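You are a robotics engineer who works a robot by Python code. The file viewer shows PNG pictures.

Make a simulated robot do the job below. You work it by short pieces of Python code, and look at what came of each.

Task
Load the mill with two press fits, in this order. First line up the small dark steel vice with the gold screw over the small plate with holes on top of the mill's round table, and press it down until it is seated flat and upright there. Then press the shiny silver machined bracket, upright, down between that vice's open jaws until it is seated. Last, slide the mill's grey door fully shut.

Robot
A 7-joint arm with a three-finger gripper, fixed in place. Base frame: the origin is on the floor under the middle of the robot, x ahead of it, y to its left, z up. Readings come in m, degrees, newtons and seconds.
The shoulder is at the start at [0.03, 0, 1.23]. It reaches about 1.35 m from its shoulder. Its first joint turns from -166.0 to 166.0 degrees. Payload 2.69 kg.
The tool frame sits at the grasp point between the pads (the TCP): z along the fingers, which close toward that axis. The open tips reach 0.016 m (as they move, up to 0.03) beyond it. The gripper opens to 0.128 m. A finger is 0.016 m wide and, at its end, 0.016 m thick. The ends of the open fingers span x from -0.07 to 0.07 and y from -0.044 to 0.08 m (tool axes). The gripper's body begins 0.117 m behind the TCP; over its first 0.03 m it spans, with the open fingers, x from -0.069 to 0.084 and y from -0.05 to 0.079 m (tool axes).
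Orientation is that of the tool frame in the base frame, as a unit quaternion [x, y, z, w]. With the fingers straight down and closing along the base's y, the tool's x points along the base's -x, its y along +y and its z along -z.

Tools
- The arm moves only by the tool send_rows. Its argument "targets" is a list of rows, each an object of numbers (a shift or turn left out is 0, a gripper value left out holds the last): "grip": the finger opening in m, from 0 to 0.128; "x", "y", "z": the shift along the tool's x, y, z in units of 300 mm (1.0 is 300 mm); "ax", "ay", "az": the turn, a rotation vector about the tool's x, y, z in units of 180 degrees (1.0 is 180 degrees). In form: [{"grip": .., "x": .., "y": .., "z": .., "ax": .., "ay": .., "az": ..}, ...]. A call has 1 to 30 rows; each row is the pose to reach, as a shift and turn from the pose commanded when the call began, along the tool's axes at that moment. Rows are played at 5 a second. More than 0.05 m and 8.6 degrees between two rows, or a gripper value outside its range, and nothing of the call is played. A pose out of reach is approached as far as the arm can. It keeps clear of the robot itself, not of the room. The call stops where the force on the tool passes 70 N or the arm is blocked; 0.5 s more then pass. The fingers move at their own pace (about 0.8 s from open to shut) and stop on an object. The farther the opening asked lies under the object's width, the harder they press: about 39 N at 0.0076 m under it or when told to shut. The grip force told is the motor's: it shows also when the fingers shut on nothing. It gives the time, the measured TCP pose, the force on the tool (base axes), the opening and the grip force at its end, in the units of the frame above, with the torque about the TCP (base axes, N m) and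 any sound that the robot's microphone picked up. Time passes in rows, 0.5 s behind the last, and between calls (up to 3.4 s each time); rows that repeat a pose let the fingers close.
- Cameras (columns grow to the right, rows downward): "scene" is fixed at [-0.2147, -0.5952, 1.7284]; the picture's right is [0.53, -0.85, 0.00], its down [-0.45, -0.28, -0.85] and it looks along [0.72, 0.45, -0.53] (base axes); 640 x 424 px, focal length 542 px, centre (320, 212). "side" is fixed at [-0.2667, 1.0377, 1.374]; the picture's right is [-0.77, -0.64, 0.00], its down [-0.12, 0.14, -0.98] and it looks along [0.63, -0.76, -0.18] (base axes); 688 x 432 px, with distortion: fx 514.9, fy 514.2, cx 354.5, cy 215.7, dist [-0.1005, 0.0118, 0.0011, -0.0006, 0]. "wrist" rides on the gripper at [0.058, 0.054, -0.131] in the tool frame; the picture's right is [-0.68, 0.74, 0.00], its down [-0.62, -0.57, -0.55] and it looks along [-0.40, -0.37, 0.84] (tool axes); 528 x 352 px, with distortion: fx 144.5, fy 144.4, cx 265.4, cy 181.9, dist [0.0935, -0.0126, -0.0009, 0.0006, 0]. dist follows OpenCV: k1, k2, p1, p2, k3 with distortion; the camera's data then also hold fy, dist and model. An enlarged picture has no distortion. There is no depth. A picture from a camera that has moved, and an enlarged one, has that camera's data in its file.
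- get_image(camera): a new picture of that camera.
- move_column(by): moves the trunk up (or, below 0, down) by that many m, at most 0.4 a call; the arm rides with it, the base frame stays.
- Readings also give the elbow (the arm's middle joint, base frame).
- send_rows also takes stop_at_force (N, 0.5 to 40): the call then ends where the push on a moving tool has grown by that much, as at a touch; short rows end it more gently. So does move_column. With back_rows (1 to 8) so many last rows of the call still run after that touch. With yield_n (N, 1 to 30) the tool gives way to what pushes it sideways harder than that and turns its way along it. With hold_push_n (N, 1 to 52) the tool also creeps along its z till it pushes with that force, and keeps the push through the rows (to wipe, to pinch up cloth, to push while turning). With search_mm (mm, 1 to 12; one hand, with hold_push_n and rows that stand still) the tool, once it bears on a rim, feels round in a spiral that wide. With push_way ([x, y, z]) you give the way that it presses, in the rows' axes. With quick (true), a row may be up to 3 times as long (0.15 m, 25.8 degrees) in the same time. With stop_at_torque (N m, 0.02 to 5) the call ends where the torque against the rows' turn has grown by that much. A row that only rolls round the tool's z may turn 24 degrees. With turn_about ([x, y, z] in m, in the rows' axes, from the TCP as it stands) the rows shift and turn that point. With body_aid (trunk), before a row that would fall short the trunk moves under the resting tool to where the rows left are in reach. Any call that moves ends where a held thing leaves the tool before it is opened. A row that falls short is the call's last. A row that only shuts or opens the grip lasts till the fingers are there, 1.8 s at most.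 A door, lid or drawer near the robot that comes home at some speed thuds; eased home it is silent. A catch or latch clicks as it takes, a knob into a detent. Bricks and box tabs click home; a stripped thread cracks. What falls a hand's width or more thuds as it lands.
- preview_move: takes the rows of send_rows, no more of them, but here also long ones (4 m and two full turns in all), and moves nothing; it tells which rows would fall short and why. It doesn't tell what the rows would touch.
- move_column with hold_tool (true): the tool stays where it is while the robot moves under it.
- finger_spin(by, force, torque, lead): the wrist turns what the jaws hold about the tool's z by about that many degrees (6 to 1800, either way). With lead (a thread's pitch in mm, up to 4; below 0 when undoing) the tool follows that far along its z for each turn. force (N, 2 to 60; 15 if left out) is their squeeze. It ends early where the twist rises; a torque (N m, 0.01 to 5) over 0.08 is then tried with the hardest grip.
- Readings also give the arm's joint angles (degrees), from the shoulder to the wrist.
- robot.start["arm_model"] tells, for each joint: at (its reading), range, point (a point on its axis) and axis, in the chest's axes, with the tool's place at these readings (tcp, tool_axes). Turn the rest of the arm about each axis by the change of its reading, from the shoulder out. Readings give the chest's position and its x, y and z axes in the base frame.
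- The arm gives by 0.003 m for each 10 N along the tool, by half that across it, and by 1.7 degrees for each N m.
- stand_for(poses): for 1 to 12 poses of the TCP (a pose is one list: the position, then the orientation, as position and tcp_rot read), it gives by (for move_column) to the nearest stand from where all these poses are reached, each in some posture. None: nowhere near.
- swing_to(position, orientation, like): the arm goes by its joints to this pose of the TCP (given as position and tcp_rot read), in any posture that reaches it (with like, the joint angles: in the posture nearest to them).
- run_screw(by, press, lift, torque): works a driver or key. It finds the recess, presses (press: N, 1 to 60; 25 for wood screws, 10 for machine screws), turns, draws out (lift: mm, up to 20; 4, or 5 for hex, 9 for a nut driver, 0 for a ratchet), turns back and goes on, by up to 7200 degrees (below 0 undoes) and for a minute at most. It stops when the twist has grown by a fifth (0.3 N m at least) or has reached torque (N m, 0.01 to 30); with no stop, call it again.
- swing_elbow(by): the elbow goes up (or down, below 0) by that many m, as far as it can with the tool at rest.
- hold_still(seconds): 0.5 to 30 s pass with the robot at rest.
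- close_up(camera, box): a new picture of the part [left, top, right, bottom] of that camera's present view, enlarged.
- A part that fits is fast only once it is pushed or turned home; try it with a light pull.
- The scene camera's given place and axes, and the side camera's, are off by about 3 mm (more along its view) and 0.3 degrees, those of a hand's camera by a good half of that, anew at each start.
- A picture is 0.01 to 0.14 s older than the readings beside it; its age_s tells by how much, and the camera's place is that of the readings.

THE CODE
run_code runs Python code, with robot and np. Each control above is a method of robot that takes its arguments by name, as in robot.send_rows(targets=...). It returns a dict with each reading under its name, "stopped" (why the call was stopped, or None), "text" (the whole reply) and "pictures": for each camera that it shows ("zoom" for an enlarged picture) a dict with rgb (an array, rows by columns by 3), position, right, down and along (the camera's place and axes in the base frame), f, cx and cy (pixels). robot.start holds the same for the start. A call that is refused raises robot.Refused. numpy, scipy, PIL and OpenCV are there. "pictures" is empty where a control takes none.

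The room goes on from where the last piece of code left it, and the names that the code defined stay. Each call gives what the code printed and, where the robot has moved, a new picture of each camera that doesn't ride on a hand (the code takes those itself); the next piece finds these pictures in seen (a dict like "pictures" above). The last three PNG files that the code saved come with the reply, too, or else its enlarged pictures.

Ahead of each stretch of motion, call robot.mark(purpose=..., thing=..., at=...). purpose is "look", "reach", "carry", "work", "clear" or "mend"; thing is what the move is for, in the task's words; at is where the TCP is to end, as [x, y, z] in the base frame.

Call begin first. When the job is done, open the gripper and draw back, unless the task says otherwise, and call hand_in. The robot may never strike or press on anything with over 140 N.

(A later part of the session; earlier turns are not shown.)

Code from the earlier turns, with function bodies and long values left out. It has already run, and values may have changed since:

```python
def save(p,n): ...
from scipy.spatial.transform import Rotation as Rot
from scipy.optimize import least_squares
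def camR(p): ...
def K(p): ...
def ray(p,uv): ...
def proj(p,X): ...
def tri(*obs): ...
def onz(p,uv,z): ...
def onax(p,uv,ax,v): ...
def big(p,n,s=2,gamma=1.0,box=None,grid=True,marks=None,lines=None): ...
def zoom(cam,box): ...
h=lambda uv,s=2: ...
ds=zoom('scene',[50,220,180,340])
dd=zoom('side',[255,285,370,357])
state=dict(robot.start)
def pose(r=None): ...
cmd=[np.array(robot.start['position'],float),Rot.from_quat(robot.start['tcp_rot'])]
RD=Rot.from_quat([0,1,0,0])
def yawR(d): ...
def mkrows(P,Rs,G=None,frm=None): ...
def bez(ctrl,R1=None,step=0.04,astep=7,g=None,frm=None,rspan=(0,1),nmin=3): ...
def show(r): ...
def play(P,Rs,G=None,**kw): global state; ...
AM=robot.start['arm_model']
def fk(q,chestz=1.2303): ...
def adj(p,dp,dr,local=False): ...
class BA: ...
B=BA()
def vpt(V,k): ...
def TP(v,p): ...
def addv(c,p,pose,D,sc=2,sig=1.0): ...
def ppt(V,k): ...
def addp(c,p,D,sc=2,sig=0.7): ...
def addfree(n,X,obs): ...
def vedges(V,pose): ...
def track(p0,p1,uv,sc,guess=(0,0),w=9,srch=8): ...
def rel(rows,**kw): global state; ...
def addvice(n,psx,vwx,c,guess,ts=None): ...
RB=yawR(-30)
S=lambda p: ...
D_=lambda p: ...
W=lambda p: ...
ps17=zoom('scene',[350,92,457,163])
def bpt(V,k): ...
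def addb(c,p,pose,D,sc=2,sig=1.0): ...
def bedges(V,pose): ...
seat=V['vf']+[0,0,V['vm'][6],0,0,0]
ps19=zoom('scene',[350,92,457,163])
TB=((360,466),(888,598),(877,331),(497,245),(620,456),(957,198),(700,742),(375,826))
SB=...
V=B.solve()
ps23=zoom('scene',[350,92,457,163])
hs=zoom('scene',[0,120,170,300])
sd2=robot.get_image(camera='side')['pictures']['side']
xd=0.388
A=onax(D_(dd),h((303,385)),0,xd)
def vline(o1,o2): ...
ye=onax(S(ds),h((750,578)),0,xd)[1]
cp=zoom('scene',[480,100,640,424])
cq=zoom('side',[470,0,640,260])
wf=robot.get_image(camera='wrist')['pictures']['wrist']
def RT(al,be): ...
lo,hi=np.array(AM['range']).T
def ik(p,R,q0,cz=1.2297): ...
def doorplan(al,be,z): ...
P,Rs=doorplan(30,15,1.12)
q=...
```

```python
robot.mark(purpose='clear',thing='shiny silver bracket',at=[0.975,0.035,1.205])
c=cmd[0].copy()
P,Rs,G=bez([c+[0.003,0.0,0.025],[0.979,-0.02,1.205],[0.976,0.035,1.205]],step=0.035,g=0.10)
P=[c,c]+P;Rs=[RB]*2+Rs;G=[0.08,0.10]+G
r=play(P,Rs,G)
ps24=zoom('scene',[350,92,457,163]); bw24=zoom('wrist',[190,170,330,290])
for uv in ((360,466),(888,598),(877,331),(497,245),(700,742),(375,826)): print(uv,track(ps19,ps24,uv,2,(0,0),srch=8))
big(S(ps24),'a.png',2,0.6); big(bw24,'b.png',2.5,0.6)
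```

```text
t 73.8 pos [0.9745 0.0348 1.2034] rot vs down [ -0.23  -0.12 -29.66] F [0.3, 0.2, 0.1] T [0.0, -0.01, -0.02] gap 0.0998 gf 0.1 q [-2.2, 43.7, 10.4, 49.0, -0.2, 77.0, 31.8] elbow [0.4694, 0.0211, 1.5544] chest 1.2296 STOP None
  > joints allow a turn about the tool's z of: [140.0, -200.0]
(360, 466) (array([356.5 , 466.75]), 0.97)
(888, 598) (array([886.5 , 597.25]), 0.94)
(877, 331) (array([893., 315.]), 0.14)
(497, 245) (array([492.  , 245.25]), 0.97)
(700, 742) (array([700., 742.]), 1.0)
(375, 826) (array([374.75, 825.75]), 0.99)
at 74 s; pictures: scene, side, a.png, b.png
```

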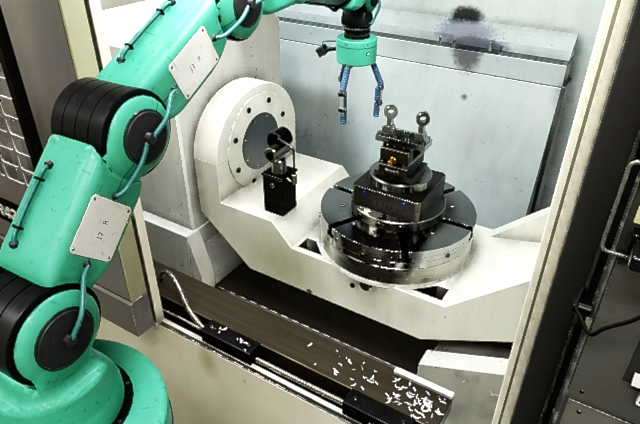

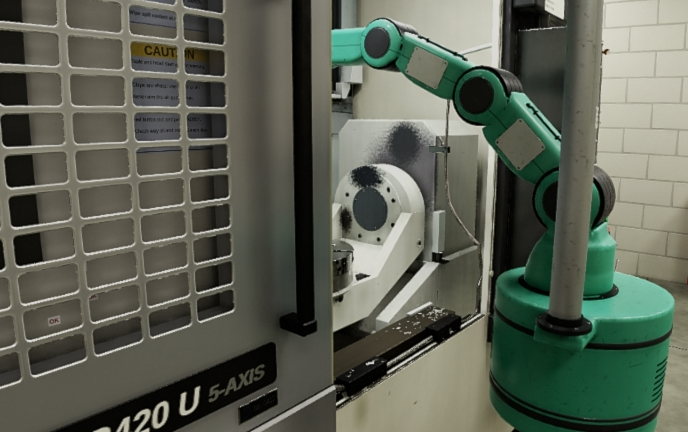

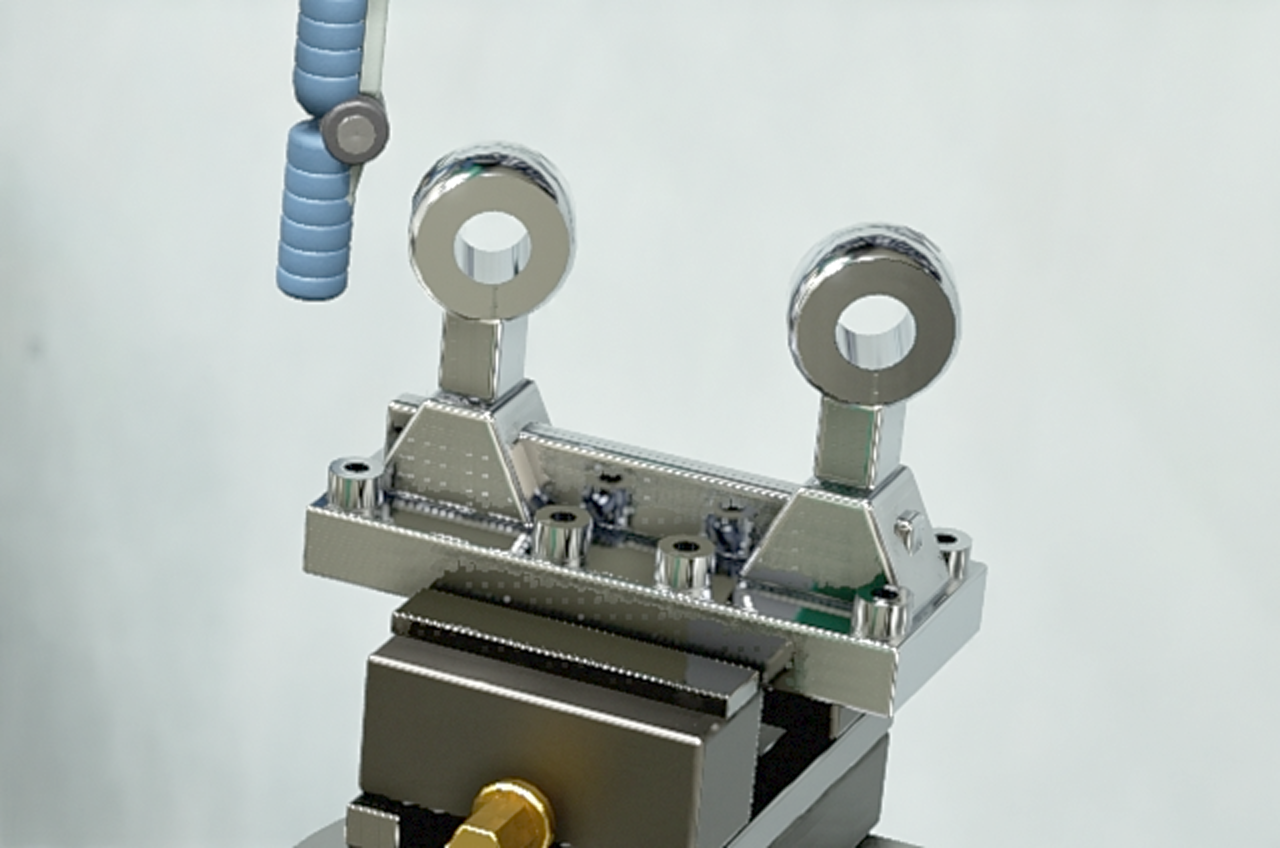

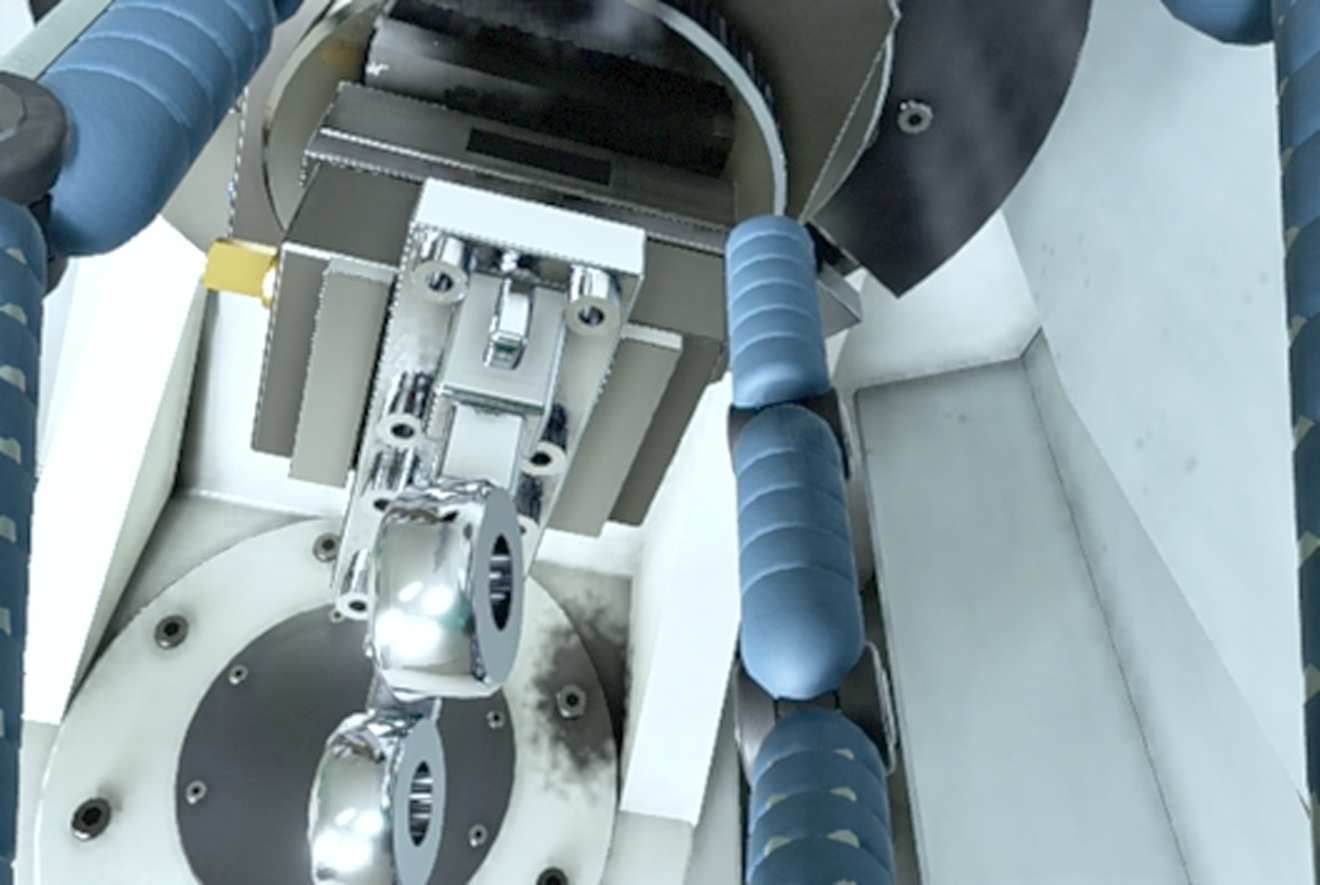

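```python
B.var('b24',[.965,-.115,1.144,0,0,0],[.02]*3+[.03]*3)
D={k:track(ps17,ps24,uv,2,(-9,90),w=6,srch=4) for k,uv in SB.items() if k!='b--'}; addb('scene',ps24,'b24',{k:v[0] for k,v in D.items() if v[1]>.85})
addb('w24',bw24,'b24',{'t+-':(414,222),'t++':(643,274),'b+-':(427,179),'b++':(645,230),'boss+-':(438,283),'boss--':(355,606)},2.5)
addv('w24',bw24,'vf',{'n+-':(328,271),'n--':(290,476),'n-+':(347,487),'f++':(682,350),'f-+':(600,537),'jaw n+-':(282,244),'b+-':(340,84)},2.5)
V=B.solve(); print('bracket - vice',V['b24']-V['vf'],'vice - plate',V['vf']-V['pl'])
z=zoom('wrist',[205,160,293,219]); big(W(z),'a.png',2.5,0.45)
from scipy.interpolate import PchipInterpolator, CubicSpline
def spline(Wp,Wr,N,a=0.15):
    Wp=np.array([cmd[0]]+Wp,float); rv=np.array([(R*RD.inv()).as_rotvec() for R in [cmd[1]]+Wr])
    s0=np.r_[0,np.cumsum(np.linalg.norm(np.diff(Wp,axis=0),axis=1))]
    f=PchipInterpolator(s0,Wp); g=PchipInterpolator(s0,rv); t=np.linspace(0,s0[-1],1000)
    s=np.r_[0,np.cumsum(np.linalg.norm(np.diff(f(t),axis=0),axis=1))]
    u=np.arange(1,N+1)/N; v=1/(1-a); e=np.where(u<a,v*u*u/(2*a),np.where(u>1-a,1-v*(1-u)**2/(2*a),v*(u-a/2)))
    tt=np.interp(e*s[-1],s,t); return list(f(tt)),[Rot.from_rotvec(x)*RD for x in g(tt)]
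RP=RT(30,15)
P,Rs=spline([[0.72,0.05,1.195],[0.42,0.055,1.16],[0.29,0.16,1.13],[0.262,0.32,1.12],[0.264,0.45,1.12],[0.285,0.51,1.12]],[yawR(-18),Rot.from_euler('z',-4,degrees=True)*RT(12,3),RT(23,7),RT(30,8),RT(30,9),RT(30,11)],30,a=0.13)
print(np.linalg.norm(np.diff(P,axis=0),axis=1).max()); q=np.array(state['joint angles'])
for p,R in list(zip(P,Rs))[9:]:
    q,e=ik(p,R,q); pts=fk(q)[2]; print(p.round(3),q.round(0),'wr',pts[5].round(2),'cam',(p+R.apply([.058,.054,-.131])).round(2),'body',(p+R.apply([0,0,-.13])).round(3))
print(robot.preview_move(targets=mkrows(P,Rs,[0.0]*30))['text'])
```

```text
rms 0.480131821510334 [('scene', 'v4b--', array([-2.1, -0.2]))]
bracket - vice [-0.0003  0.0004  0.0663 -0.      0.0031  0.0012] vice - plate [-0.0001  0.0001  0.001   0.     -0.      0.0034]
0.0418774314245687
[0.64  0.051 1.189] [ -5.   3.  24. 100.  -2.  54.  20.] wr [0.64 0.06 1.47] cam [0.6  0.12 1.32] body [0.64  0.054 1.319]
[0.598 0.052 1.185] [ -7.  -2.  25. 105.  -3.  52.  21.] wr [0.6  0.07 1.46] cam [0.55 0.12 1.31] body [0.598 0.058 1.314]
[0.557 0.052 1.18 ] [ -8.  -6.  26. 110.  -6.  51.  22.] wr [0.55 0.07 1.46] cam [0.51 0.13 1.3 ] body [0.556 0.063 1.309]
[0.515 0.053 1.174] [-10. -10.  26. 114.  -9.  50.  24.] wr [0.51 0.09 1.45] cam [0.46 0.13 1.3 ] body [0.513 0.068 1.303]
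[0.474 0.053 1.168] [-13. -14.  27. 119. -12.  49.  27.] wr [0.47 0.1  1.45] cam [0.42 0.13 1.29] body [0.471 0.074 1.297]
[0.432 0.055 1.162] [-16. -18.  28. 124. -15.  49.  31.] wr [0.42 0.11 1.44] cam [0.37 0.14 1.28] body [0.428 0.08  1.289]
[0.392 0.062 1.155] [-20. -21.  29. 128. -19.  49.  37.] wr [0.38 0.13 1.43] cam [0.33 0.15 1.27] body [0.386 0.093 1.281]
[0.356 0.082 1.147] [-28. -24.  30. 130. -22.  50.  45.] wr [0.34 0.16 1.42] cam [0.29 0.17 1.25] body [0.347 0.119 1.271]
[0.325 0.109 1.14 ] [-37. -24.  31. 131. -24.  52.  55.] wr [0.3 0.2 1.4] cam [0.26 0.2  1.24] body [0.314 0.151 1.262]
[0.299 0.141 1.133] [-46. -23.  32. 131. -24.  55.  64.] wr [0.27 0.24 1.39] cam [0.23 0.24 1.23] body [0.286 0.189 1.253]
[0.284 0.179 1.128] [-53. -20.  33. 128. -24.  57.  71.] wr [0.25 0.29 1.38] cam [0.21 0.28 1.22] body [0.269 0.233 1.245]
[0.273 0.22  1.124] [-59. -15.  33. 124. -23.  60.  75.] wr [0.24 0.35 1.37] cam [0.2  0.33 1.21] body [0.258 0.278 1.239]
[0.266 0.261 1.122] [-63. -11.  33. 119. -21.  63.  79.] wr [0.23 0.4  1.37] cam [0.2  0.37 1.2 ] body [0.251 0.323 1.235]
[0.262 0.303 1.12 ] [-66.  -6.  33. 115. -20.  65.  81.] wr [0.23 0.44 1.36] cam [0.19 0.41 1.2 ] body [0.247 0.367 1.232]
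[0.262 0.344 1.12 ] [-68.  -2.  32. 111. -19.  67.  82.] wr [0.23 0.48 1.36] cam [0.19 0.46 1.2 ] body [0.246 0.409 1.231]
[0.262 0.386 1.12 ] [-69.   1.  31. 106. -18.  69.  83.] wr [0.23 0.53 1.36] cam [0.19 0.5  1.2 ] body [0.246 0.451 1.231]
[0.263 0.428 1.12 ] [-71.   5.  30. 102. -18.  70.  83.] wr [0.23 0.57 1.36] cam [0.19 0.54 1.2 ] body [0.246 0.493 1.231]
[0.266 0.466 1.12 ] [-72.   9.  29.  97. -18.  72.  84.] wr [0.23 0.61 1.36] cam [0.2  0.58 1.2 ] body [0.248 0.531 1.231]
[0.276 0.491 1.12 ] [-72.  12.  28.  94. -18.  73.  84.] wr [0.23 0.63 1.36] cam [0.2  0.6  1.19] body [0.256 0.556 1.231]
[0.283 0.505 1.12 ] [-72.  13.  28.  92. -19.  74.  85.] wr [0.24 0.65 1.36] cam [0.21 0.62 1.19] body [0.262 0.57  1.231]
[0.285 0.51  1.12 ] [-72.  14.  28.  92. -19.  74.  85.] wr [0.24 0.65 1.36] cam [0.21 0.62 1.19] body [0.264 0.575 1.231]
every row is in reach
at 74 s; pictures: scene, side, a.png
```

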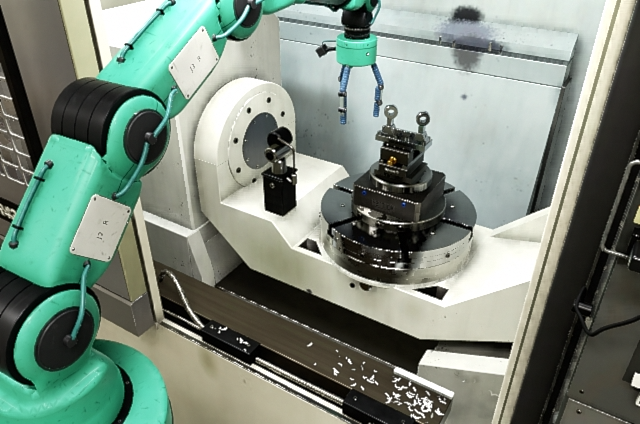

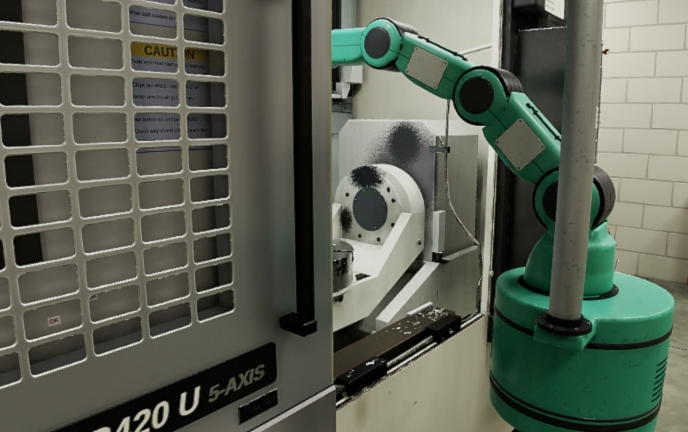

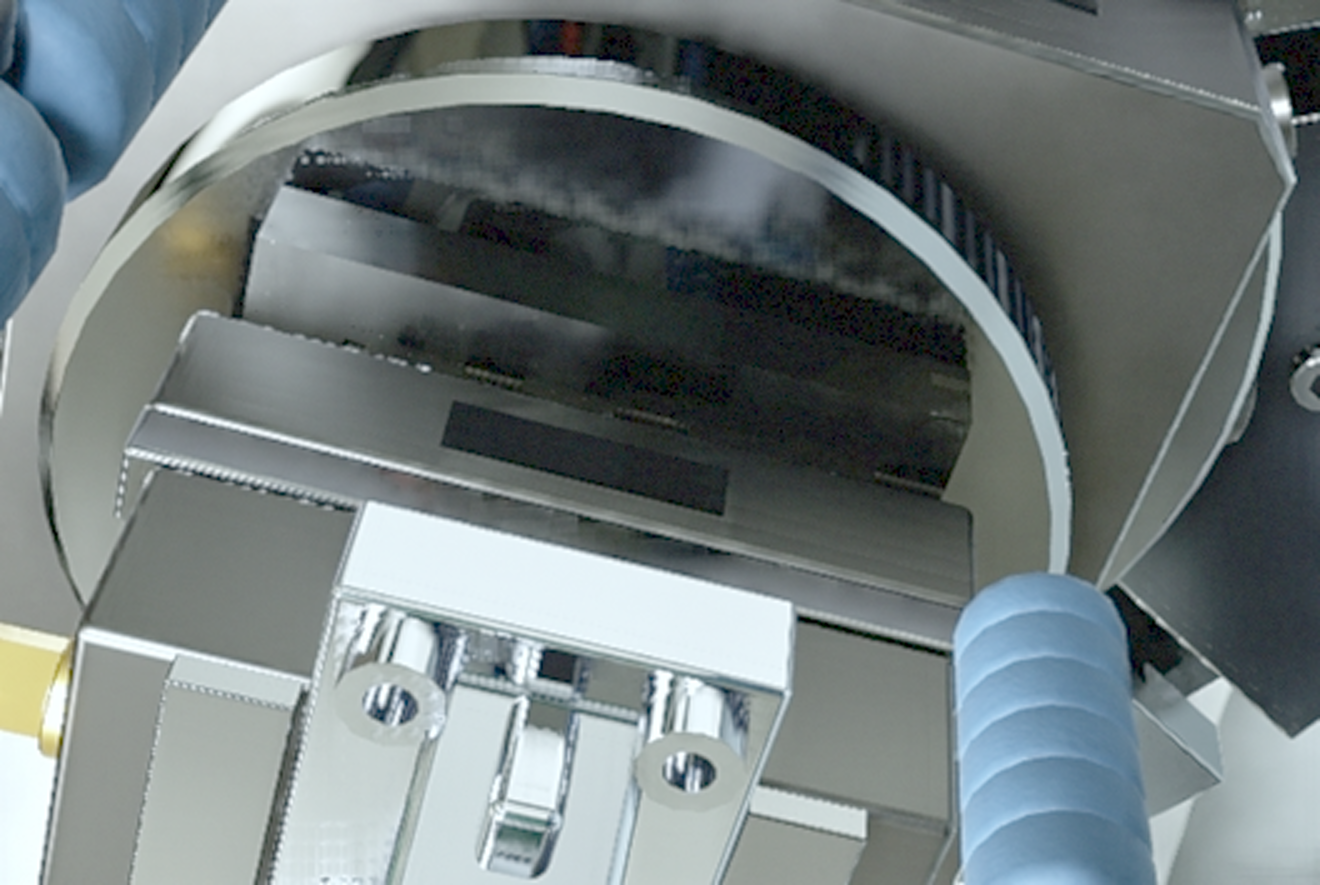

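```python
robot.mark(purpose='reach',thing="handle of the mill's grey door",at=[0.336,0.485,1.12])
r=play(P,Rs,[None]*4+[0.0]*26)
wd=robot.get_image(camera='wrist')['pictures']['wrist']
bar=[((x,y,1.032),(x,y,1.3)) for x in (0.328,0.354) for y in (0.427,0.453)]
big(W(wd),'a.png',2.5,0.6); z=zoom('wrist',[150,100,390,310]); big(W(z),'b.png',2.5,0.5,lines=bar)
z=zoom('scene',[0,100,170,300]); big(S(z),'c.png',2,0.5,lines=bar)
```

```text
t 80.2 pos [0.2833 0.5079 1.1189] rot vs down [-29.94 -10.44  -2.55] F [0.6, 0.5, -0.4] T [0.0, 0.02, -0.01] gap 0.0026 gf 38.8 q [-72.2, 11.5, 31.6, 89.7, -18.5, 74.6, 84.2] elbow [0.1136, 0.2638, 1.6701] chest 1.2296 STOP None
  > joints allow a turn about the tool's z of: [80.0, -250.0]
at 80 s; pictures: scene, side, a.png, b.png, c.png
```

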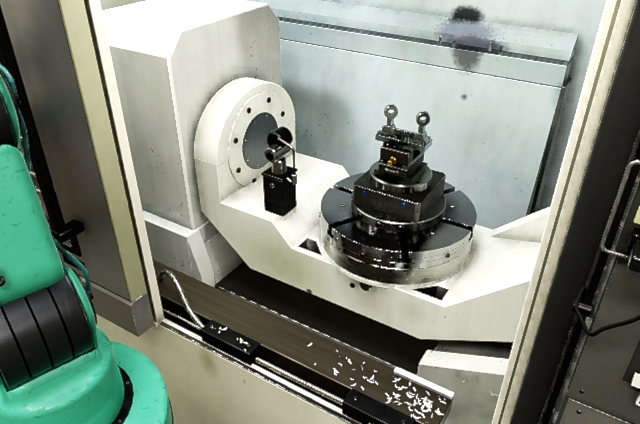

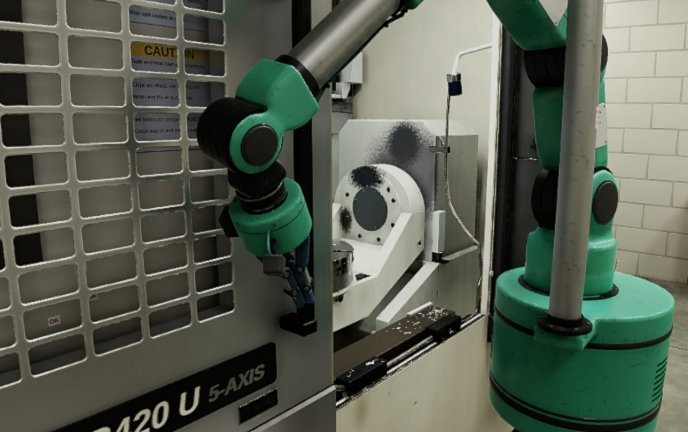

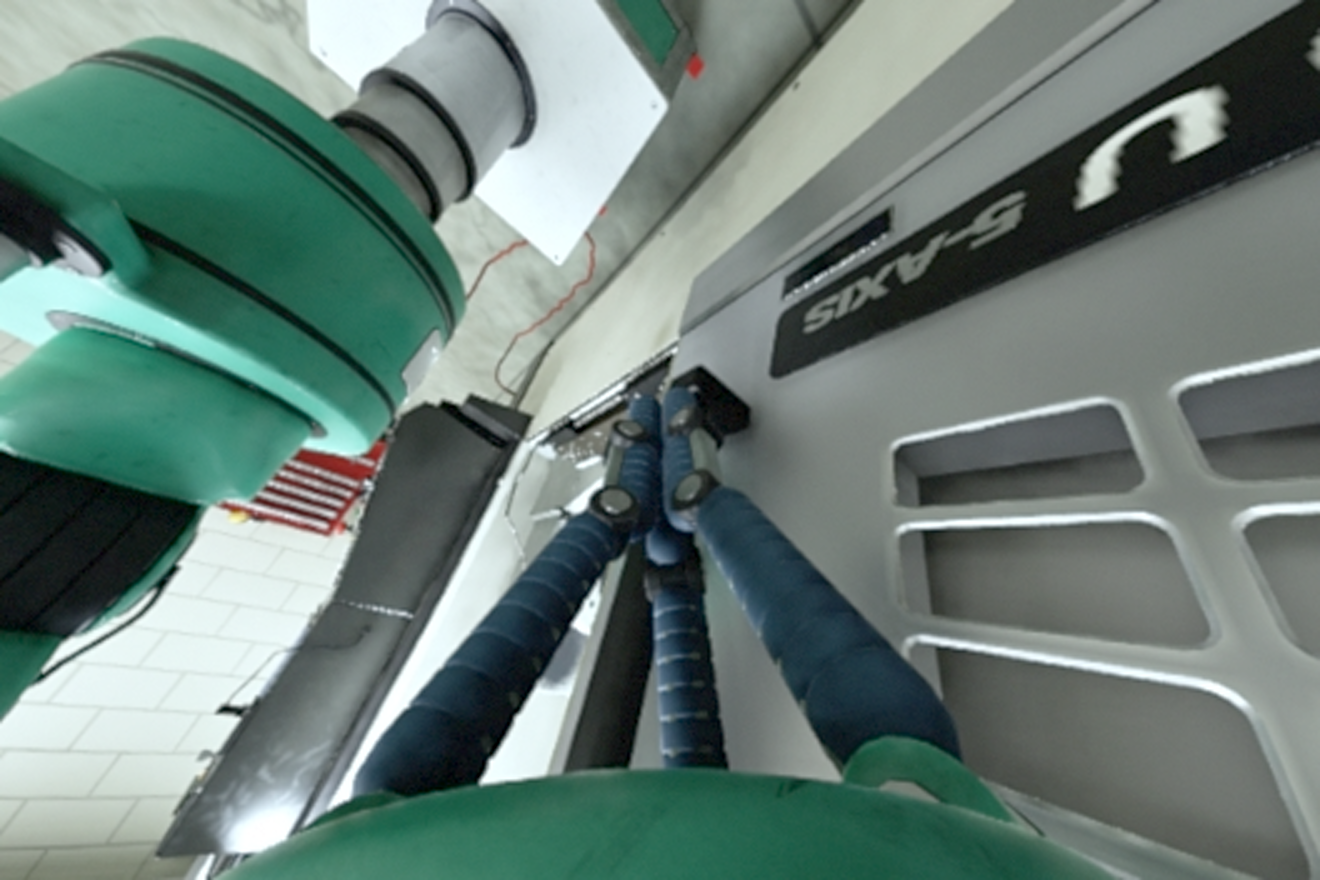

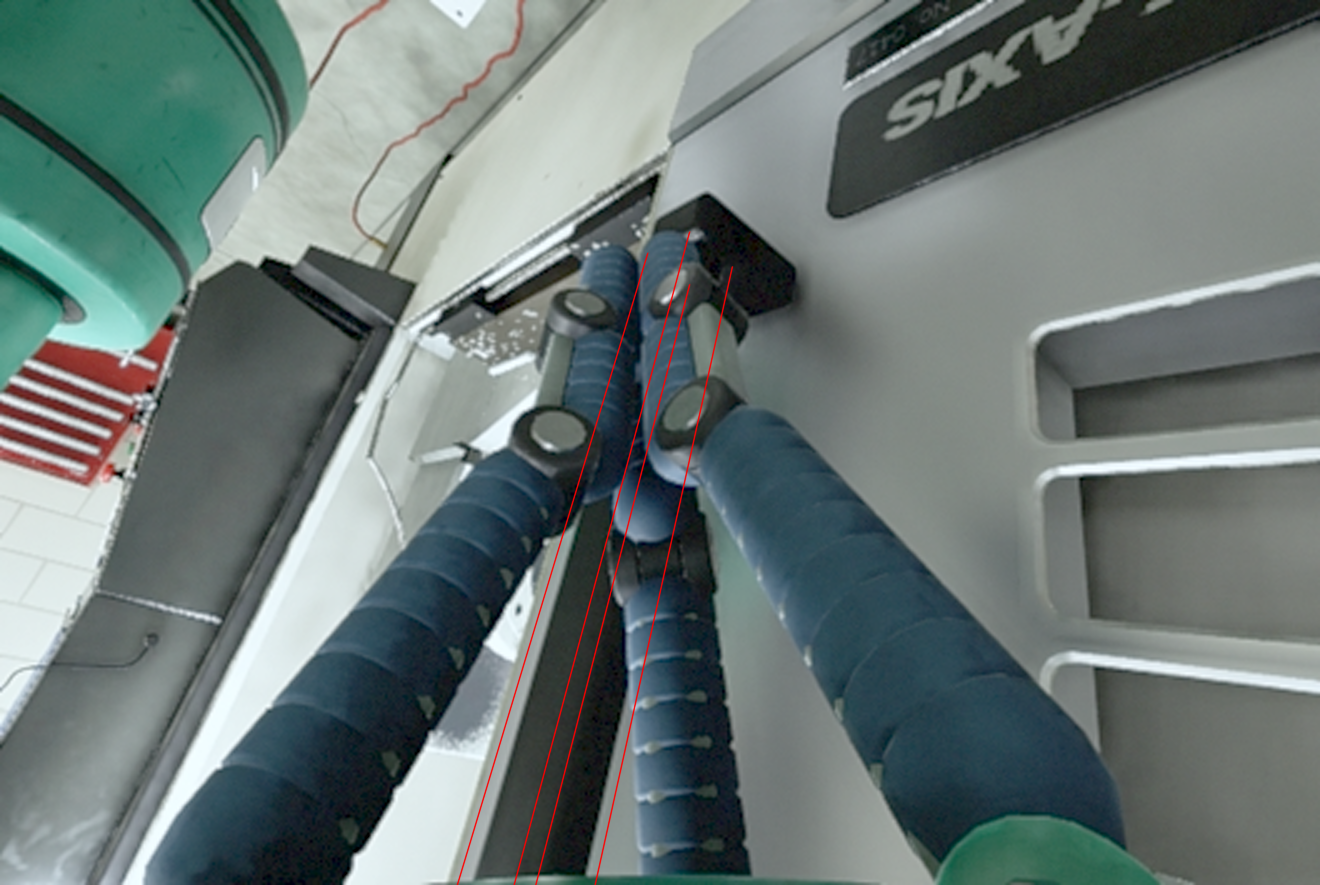

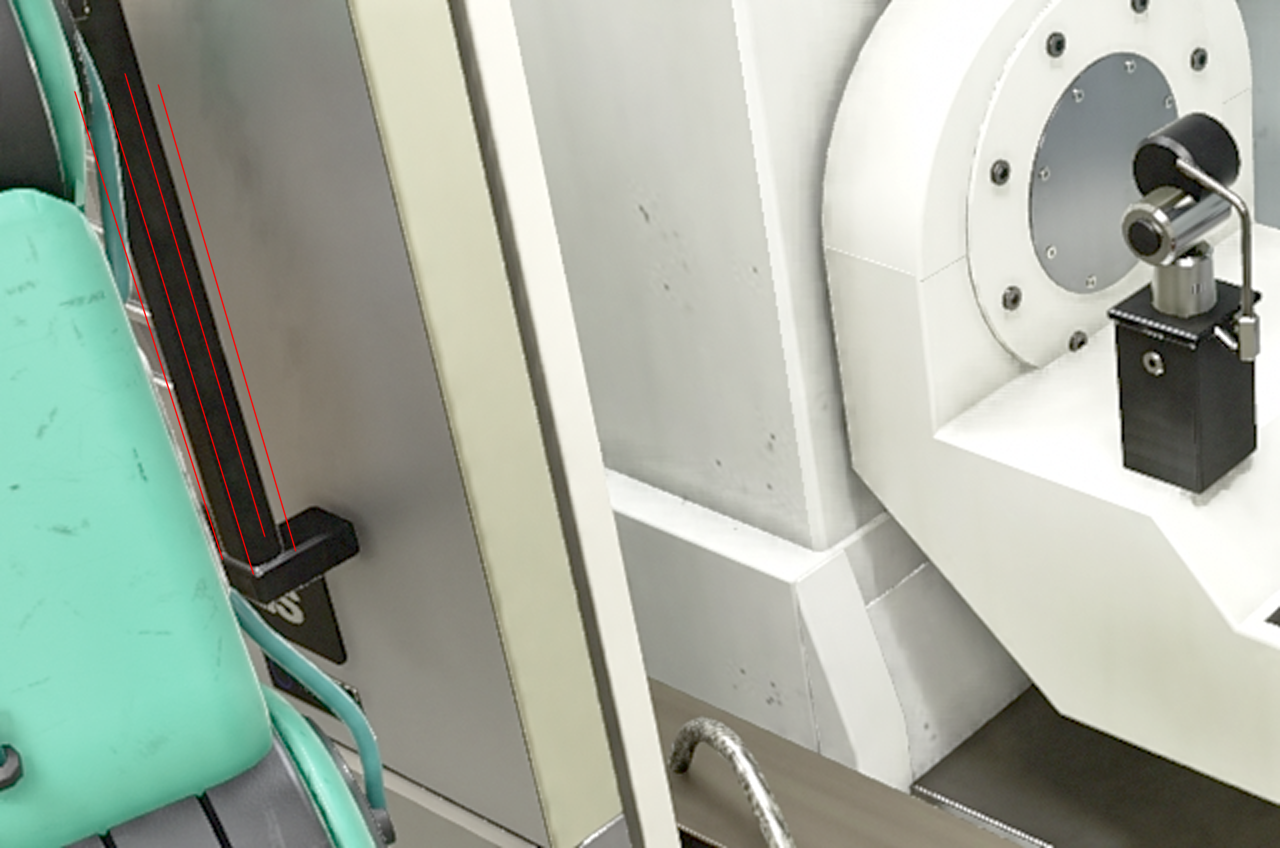

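```python
cmd[0]=np.array([0.2838,0.5085,1.119])
robot.mark(purpose='work',thing="slide the mill's grey door shut",at=[0.335,-0.375,1.12])
P=[np.array(p) for p in ([0.291,0.510,1.12],[0.306,0.510,1.12],[0.322,0.505,1.12],[0.332,0.496,1.12],[0.335,0.486,1.12],[0.335,0.478,1.12],[0.335,0.471,1.12],[0.335,0.464,1.12],[0.335,0.456,1.12],[0.335,0.447,1.12],[0.335,0.438,1.12],[0.335,0.430,1.12],[0.335,0.424,1.12])]
Rs=[RT(30,b) for b in (11.5,13,14.5)]+[RP]*10
r=play(P,Rs)
z=zoom('scene',[0,100,220,360]); big(S(z),'c.png',2,0.5,lines=bar)
z=zoom('wrist',[150,100,390,310]); big(W(z),'b.png',2.5,0.5)
```

```text
t 83.2 pos [0.3329 0.4276 1.1195] rot vs down [-29.28 -14.41  -3.95] F [-4.7, 11.3, -1.9] T [0.24, 0.07, -0.06] gap 0.0026 gf 38.8 q [-66.8, 4.4, 34.2, 97.6, -25.0, 69.2, 85.2] elbow [0.1192, 0.2103, 1.6949] chest 1.2302 STOP None
  > joints allow a turn about the tool's z of: [90.0, -250.0]
at 83 s; pictures: scene, side, c.png, b.png
```

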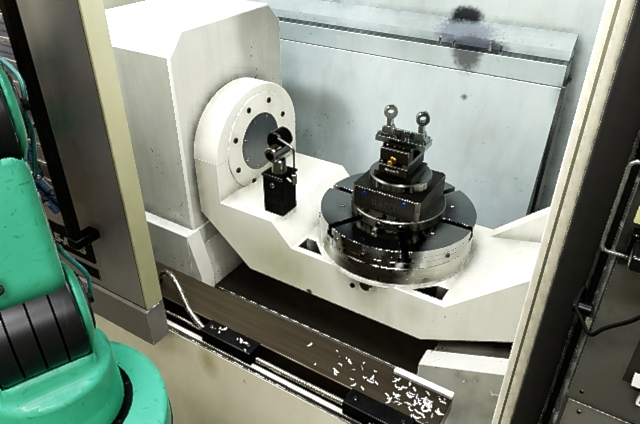

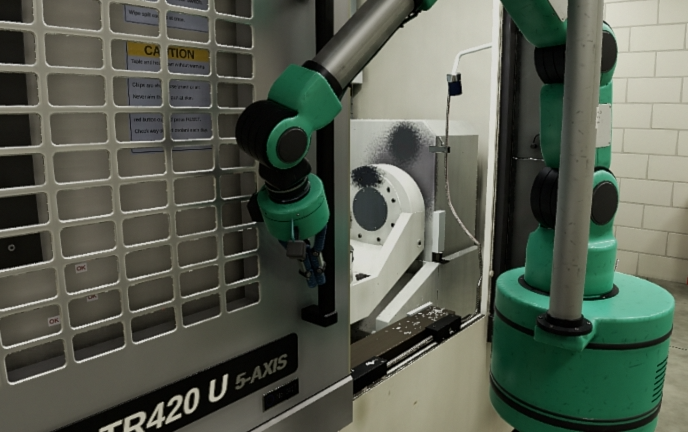

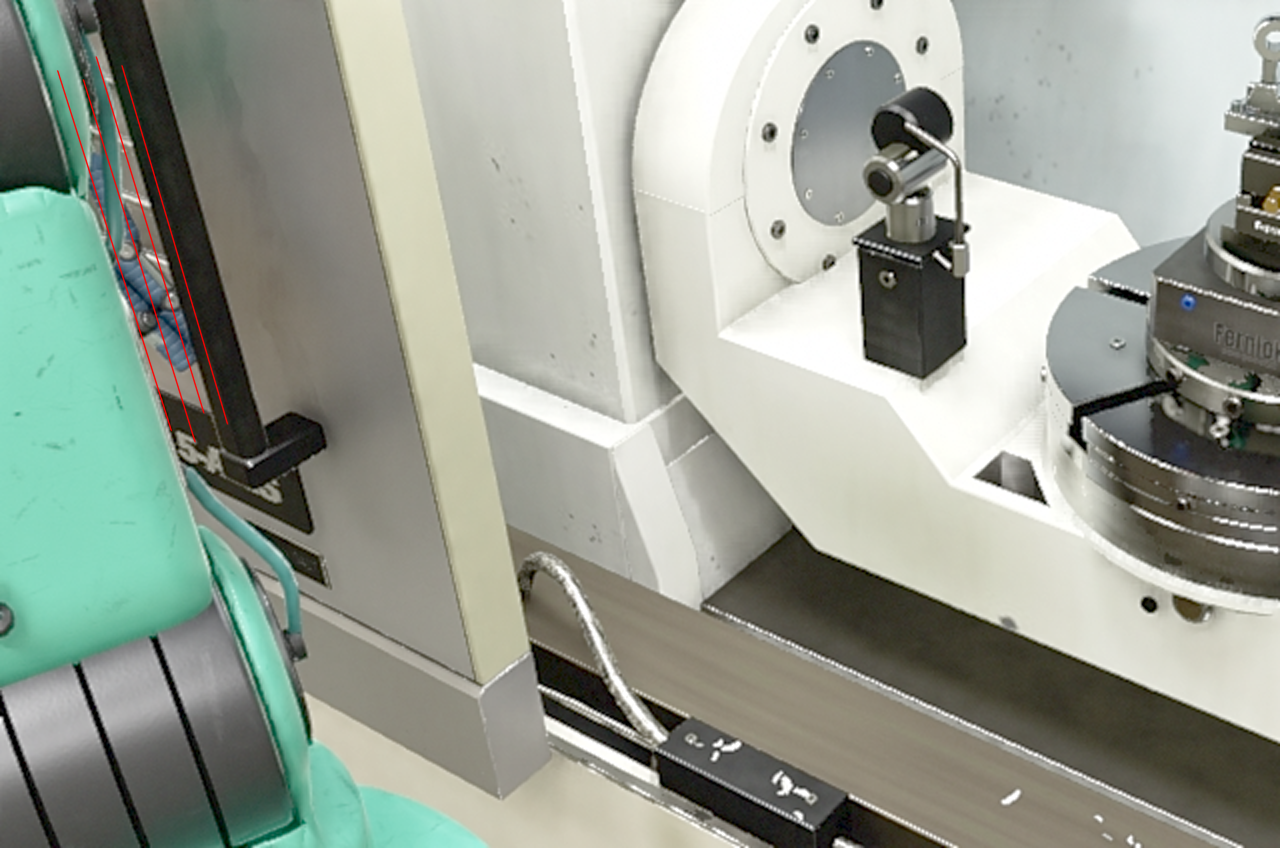

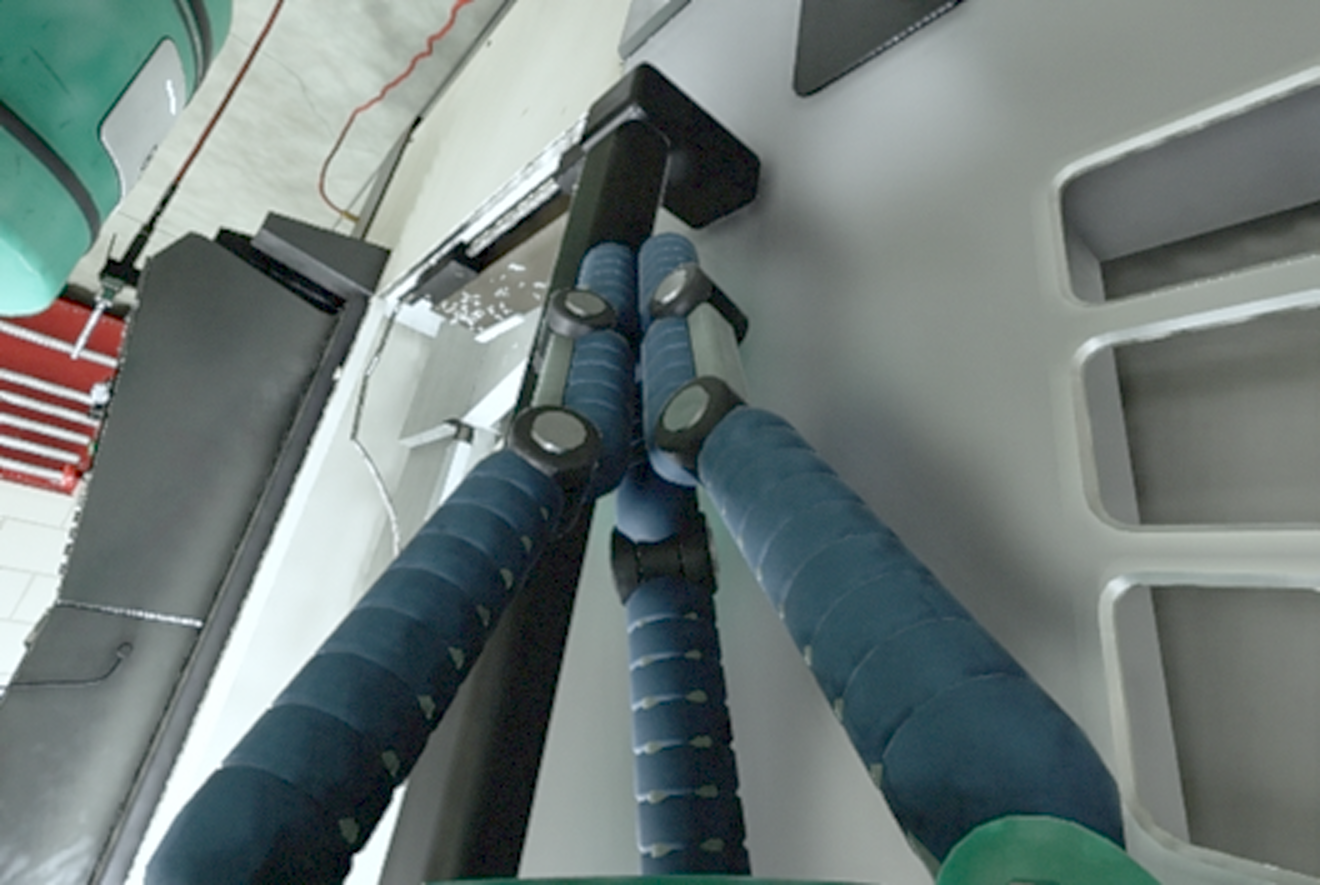

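```python
robot.mark(purpose='work',thing="slide the mill's grey door shut",at=[0.335,-0.39,1.12])
N=30;a=0.2;u=np.arange(1,N+1)/N; v=1/(1-a); e=np.where(u<a,v*u*u/(2*a),np.where(u>1-a,1-v*(1-u)**2/(2*a),v*(u-a/2)))
y0=cmd[0][1]
P=[np.array([0.335,y0+(-0.335-y0)*x,1.12]) for x in e]
pv=robot.preview_move(targets=mkrows(P,[RP]*N))['text']; print(pv); assert 'every row' in pv
r=play(P,[RP]*N)
wd=robot.get_image(camera='wrist')['pictures']['wrist']; big(W(wd),'a.png',2.5,0.6)
z=zoom('scene',[330,150,640,424]); big(S(z),'c.png',2,0.5)
```

```text
every row is in reach
t 89.6 pos [ 0.3352 -0.3307  1.1187] rot vs down [-29.28 -14.64  -3.83] F [0.2, 13.7, -3.1] T [0.32, -0.06, 0.08] gap 0.0026 gf 38.3 q [38.8, -25.8, 36.3, 133.4, -66.8, 15.2, 27.3] elbow [0.0092, 0.0167, 1.7373] chest 1.228 STOP None
  > joints allow a turn about the tool's z of: [190.0, -220.0]
at 90 s; pictures: scene, side, a.png, c.png
```

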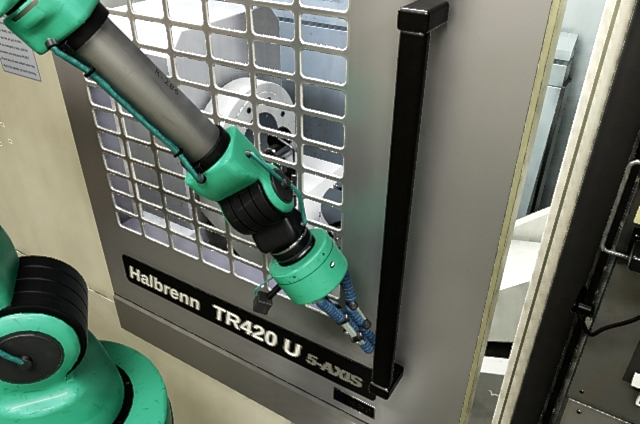

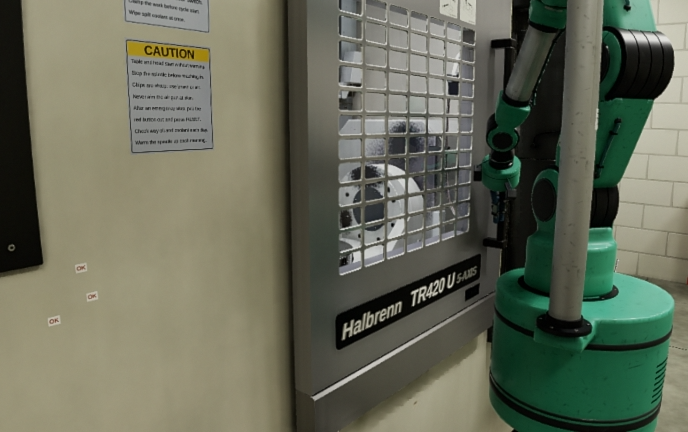

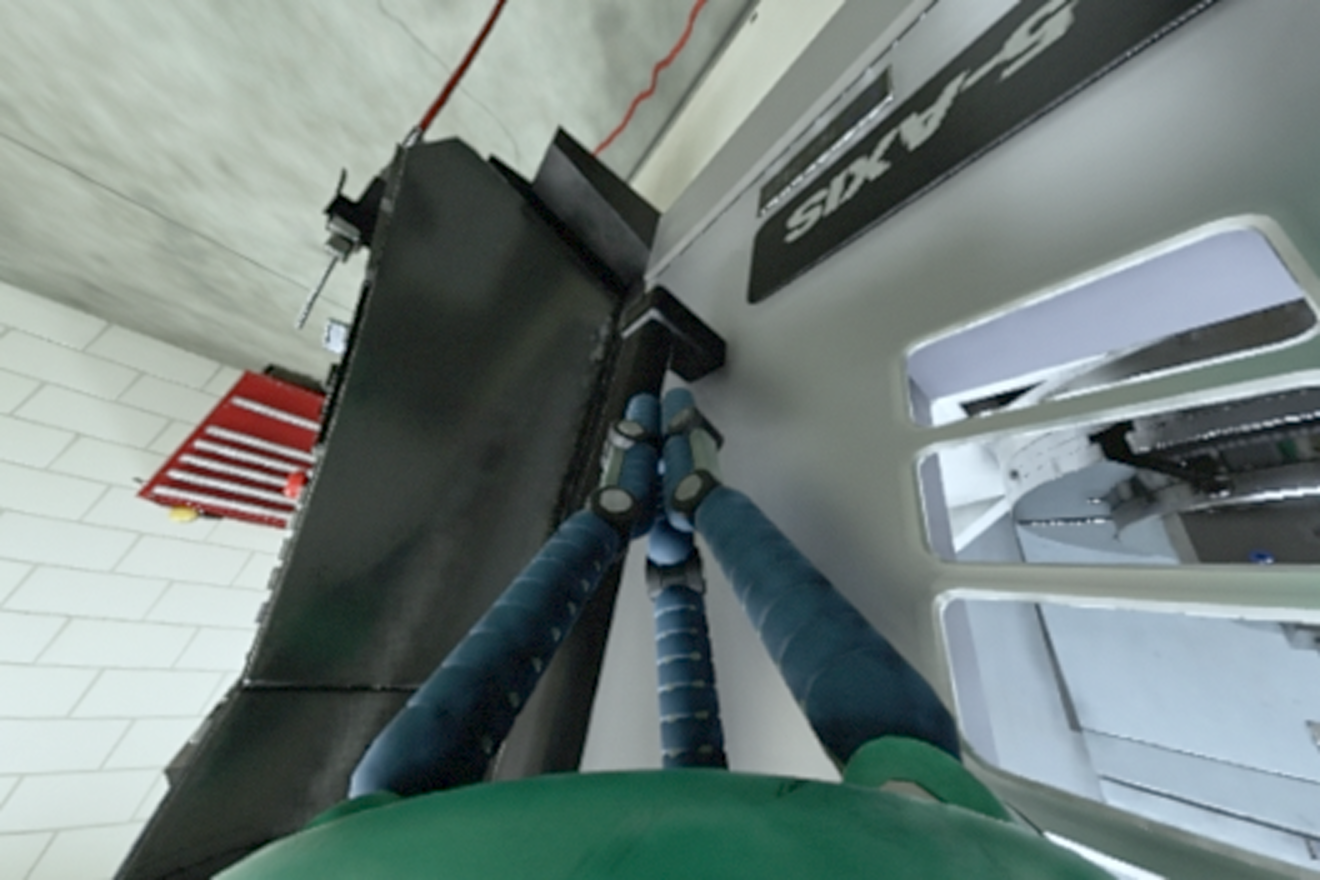

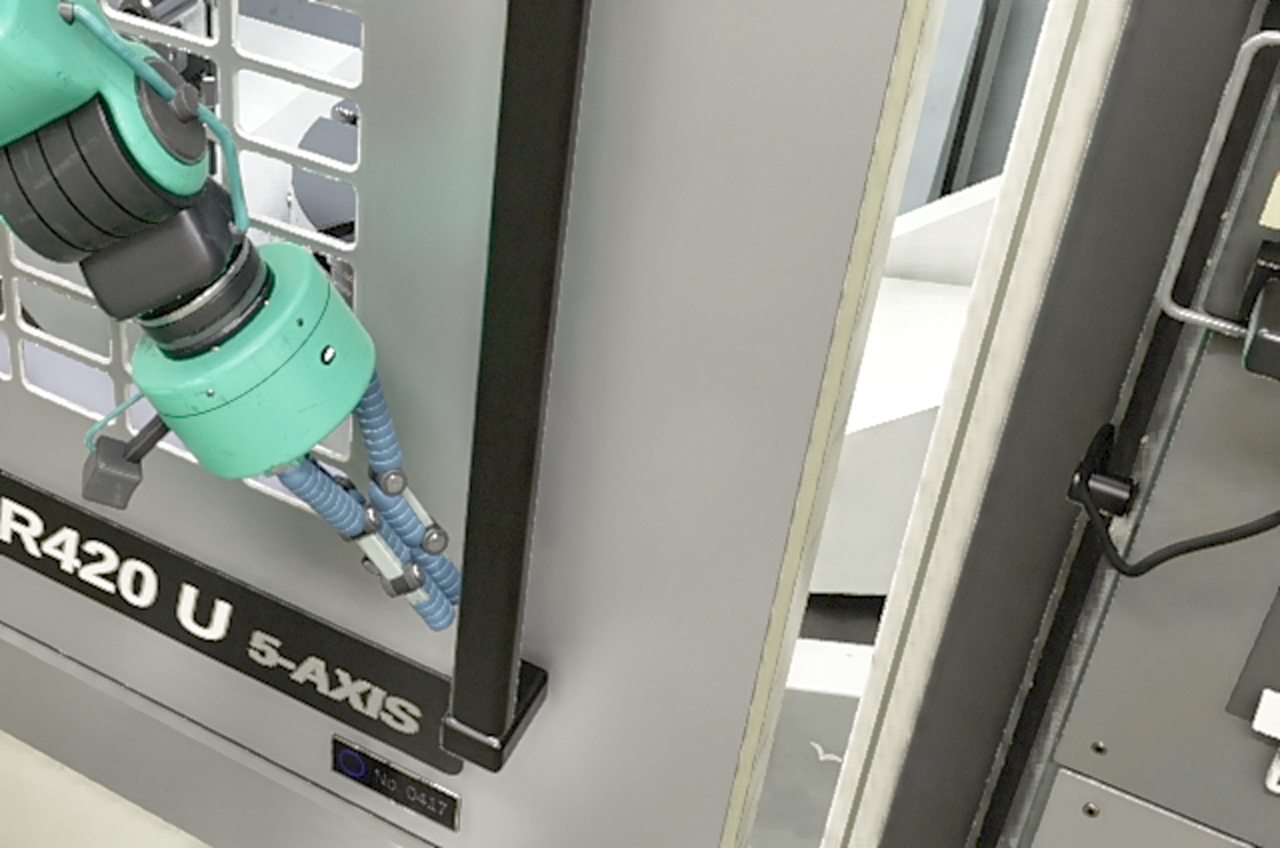

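```python
print('edge',onax(S(z),h((813,420)),0,0.388),'column',onax(S(z),h((1016,420)),0,0.44),onax(S(z),h((1016,420)),0,0.40))
robot.mark(purpose='work',thing="slide the mill's grey door shut",at=[0.335,-0.40,1.12])
P=[np.array([0.335,y,1.12]) for y in np.arange(-0.340,-0.436,-0.005)]
pv=robot.preview_move(targets=mkrows(P,[RP]*len(P)))['text']; print(pv); assert 'every row' in pv
r=play(P,[RP]*len(P),stop_at_force=20)
z=zoom('scene',[330,150,640,424]); big(S(z),'c.png',2,0.5)
wd=robot.get_image(camera='wrist')['pictures']['wrist']; big(W(wd),'a.png',2.5,0.6)
```

```text
edge [ 0.388  -0.4935  1.2531] column [ 0.44   -0.5687  1.2496] [ 0.4    -0.5705  1.2788]
every row is in reach
t 92.8 pos [ 0.3373 -0.3868  1.1203] rot vs down [-29.05 -14.76  -3.6 ] F [0.8, 1.7, 1.2] T [0.03, 0.0, -0.02] gap 0.0026 gf 38.6 q [45.8, -19.9, 33.8, 130.5, -66.8, 11.2, 21.5] elbow [0.0434, -0.0122, 1.746] chest 1.2271 STOP stopped in row 13: the force on the tool changed by as much as was asked; the commanded pose now lies on the row's line, as far along as the tool got
  > joints allow a turn about the tool's z of: [200.0, -230.0]
  > heard: click
  > stopped in row 13: the force on the tool changed by as much as was asked; the commanded pose now lies on the row's line, as far along as the tool got
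at 93 s; pictures: scene, side, c.png, a.png
```

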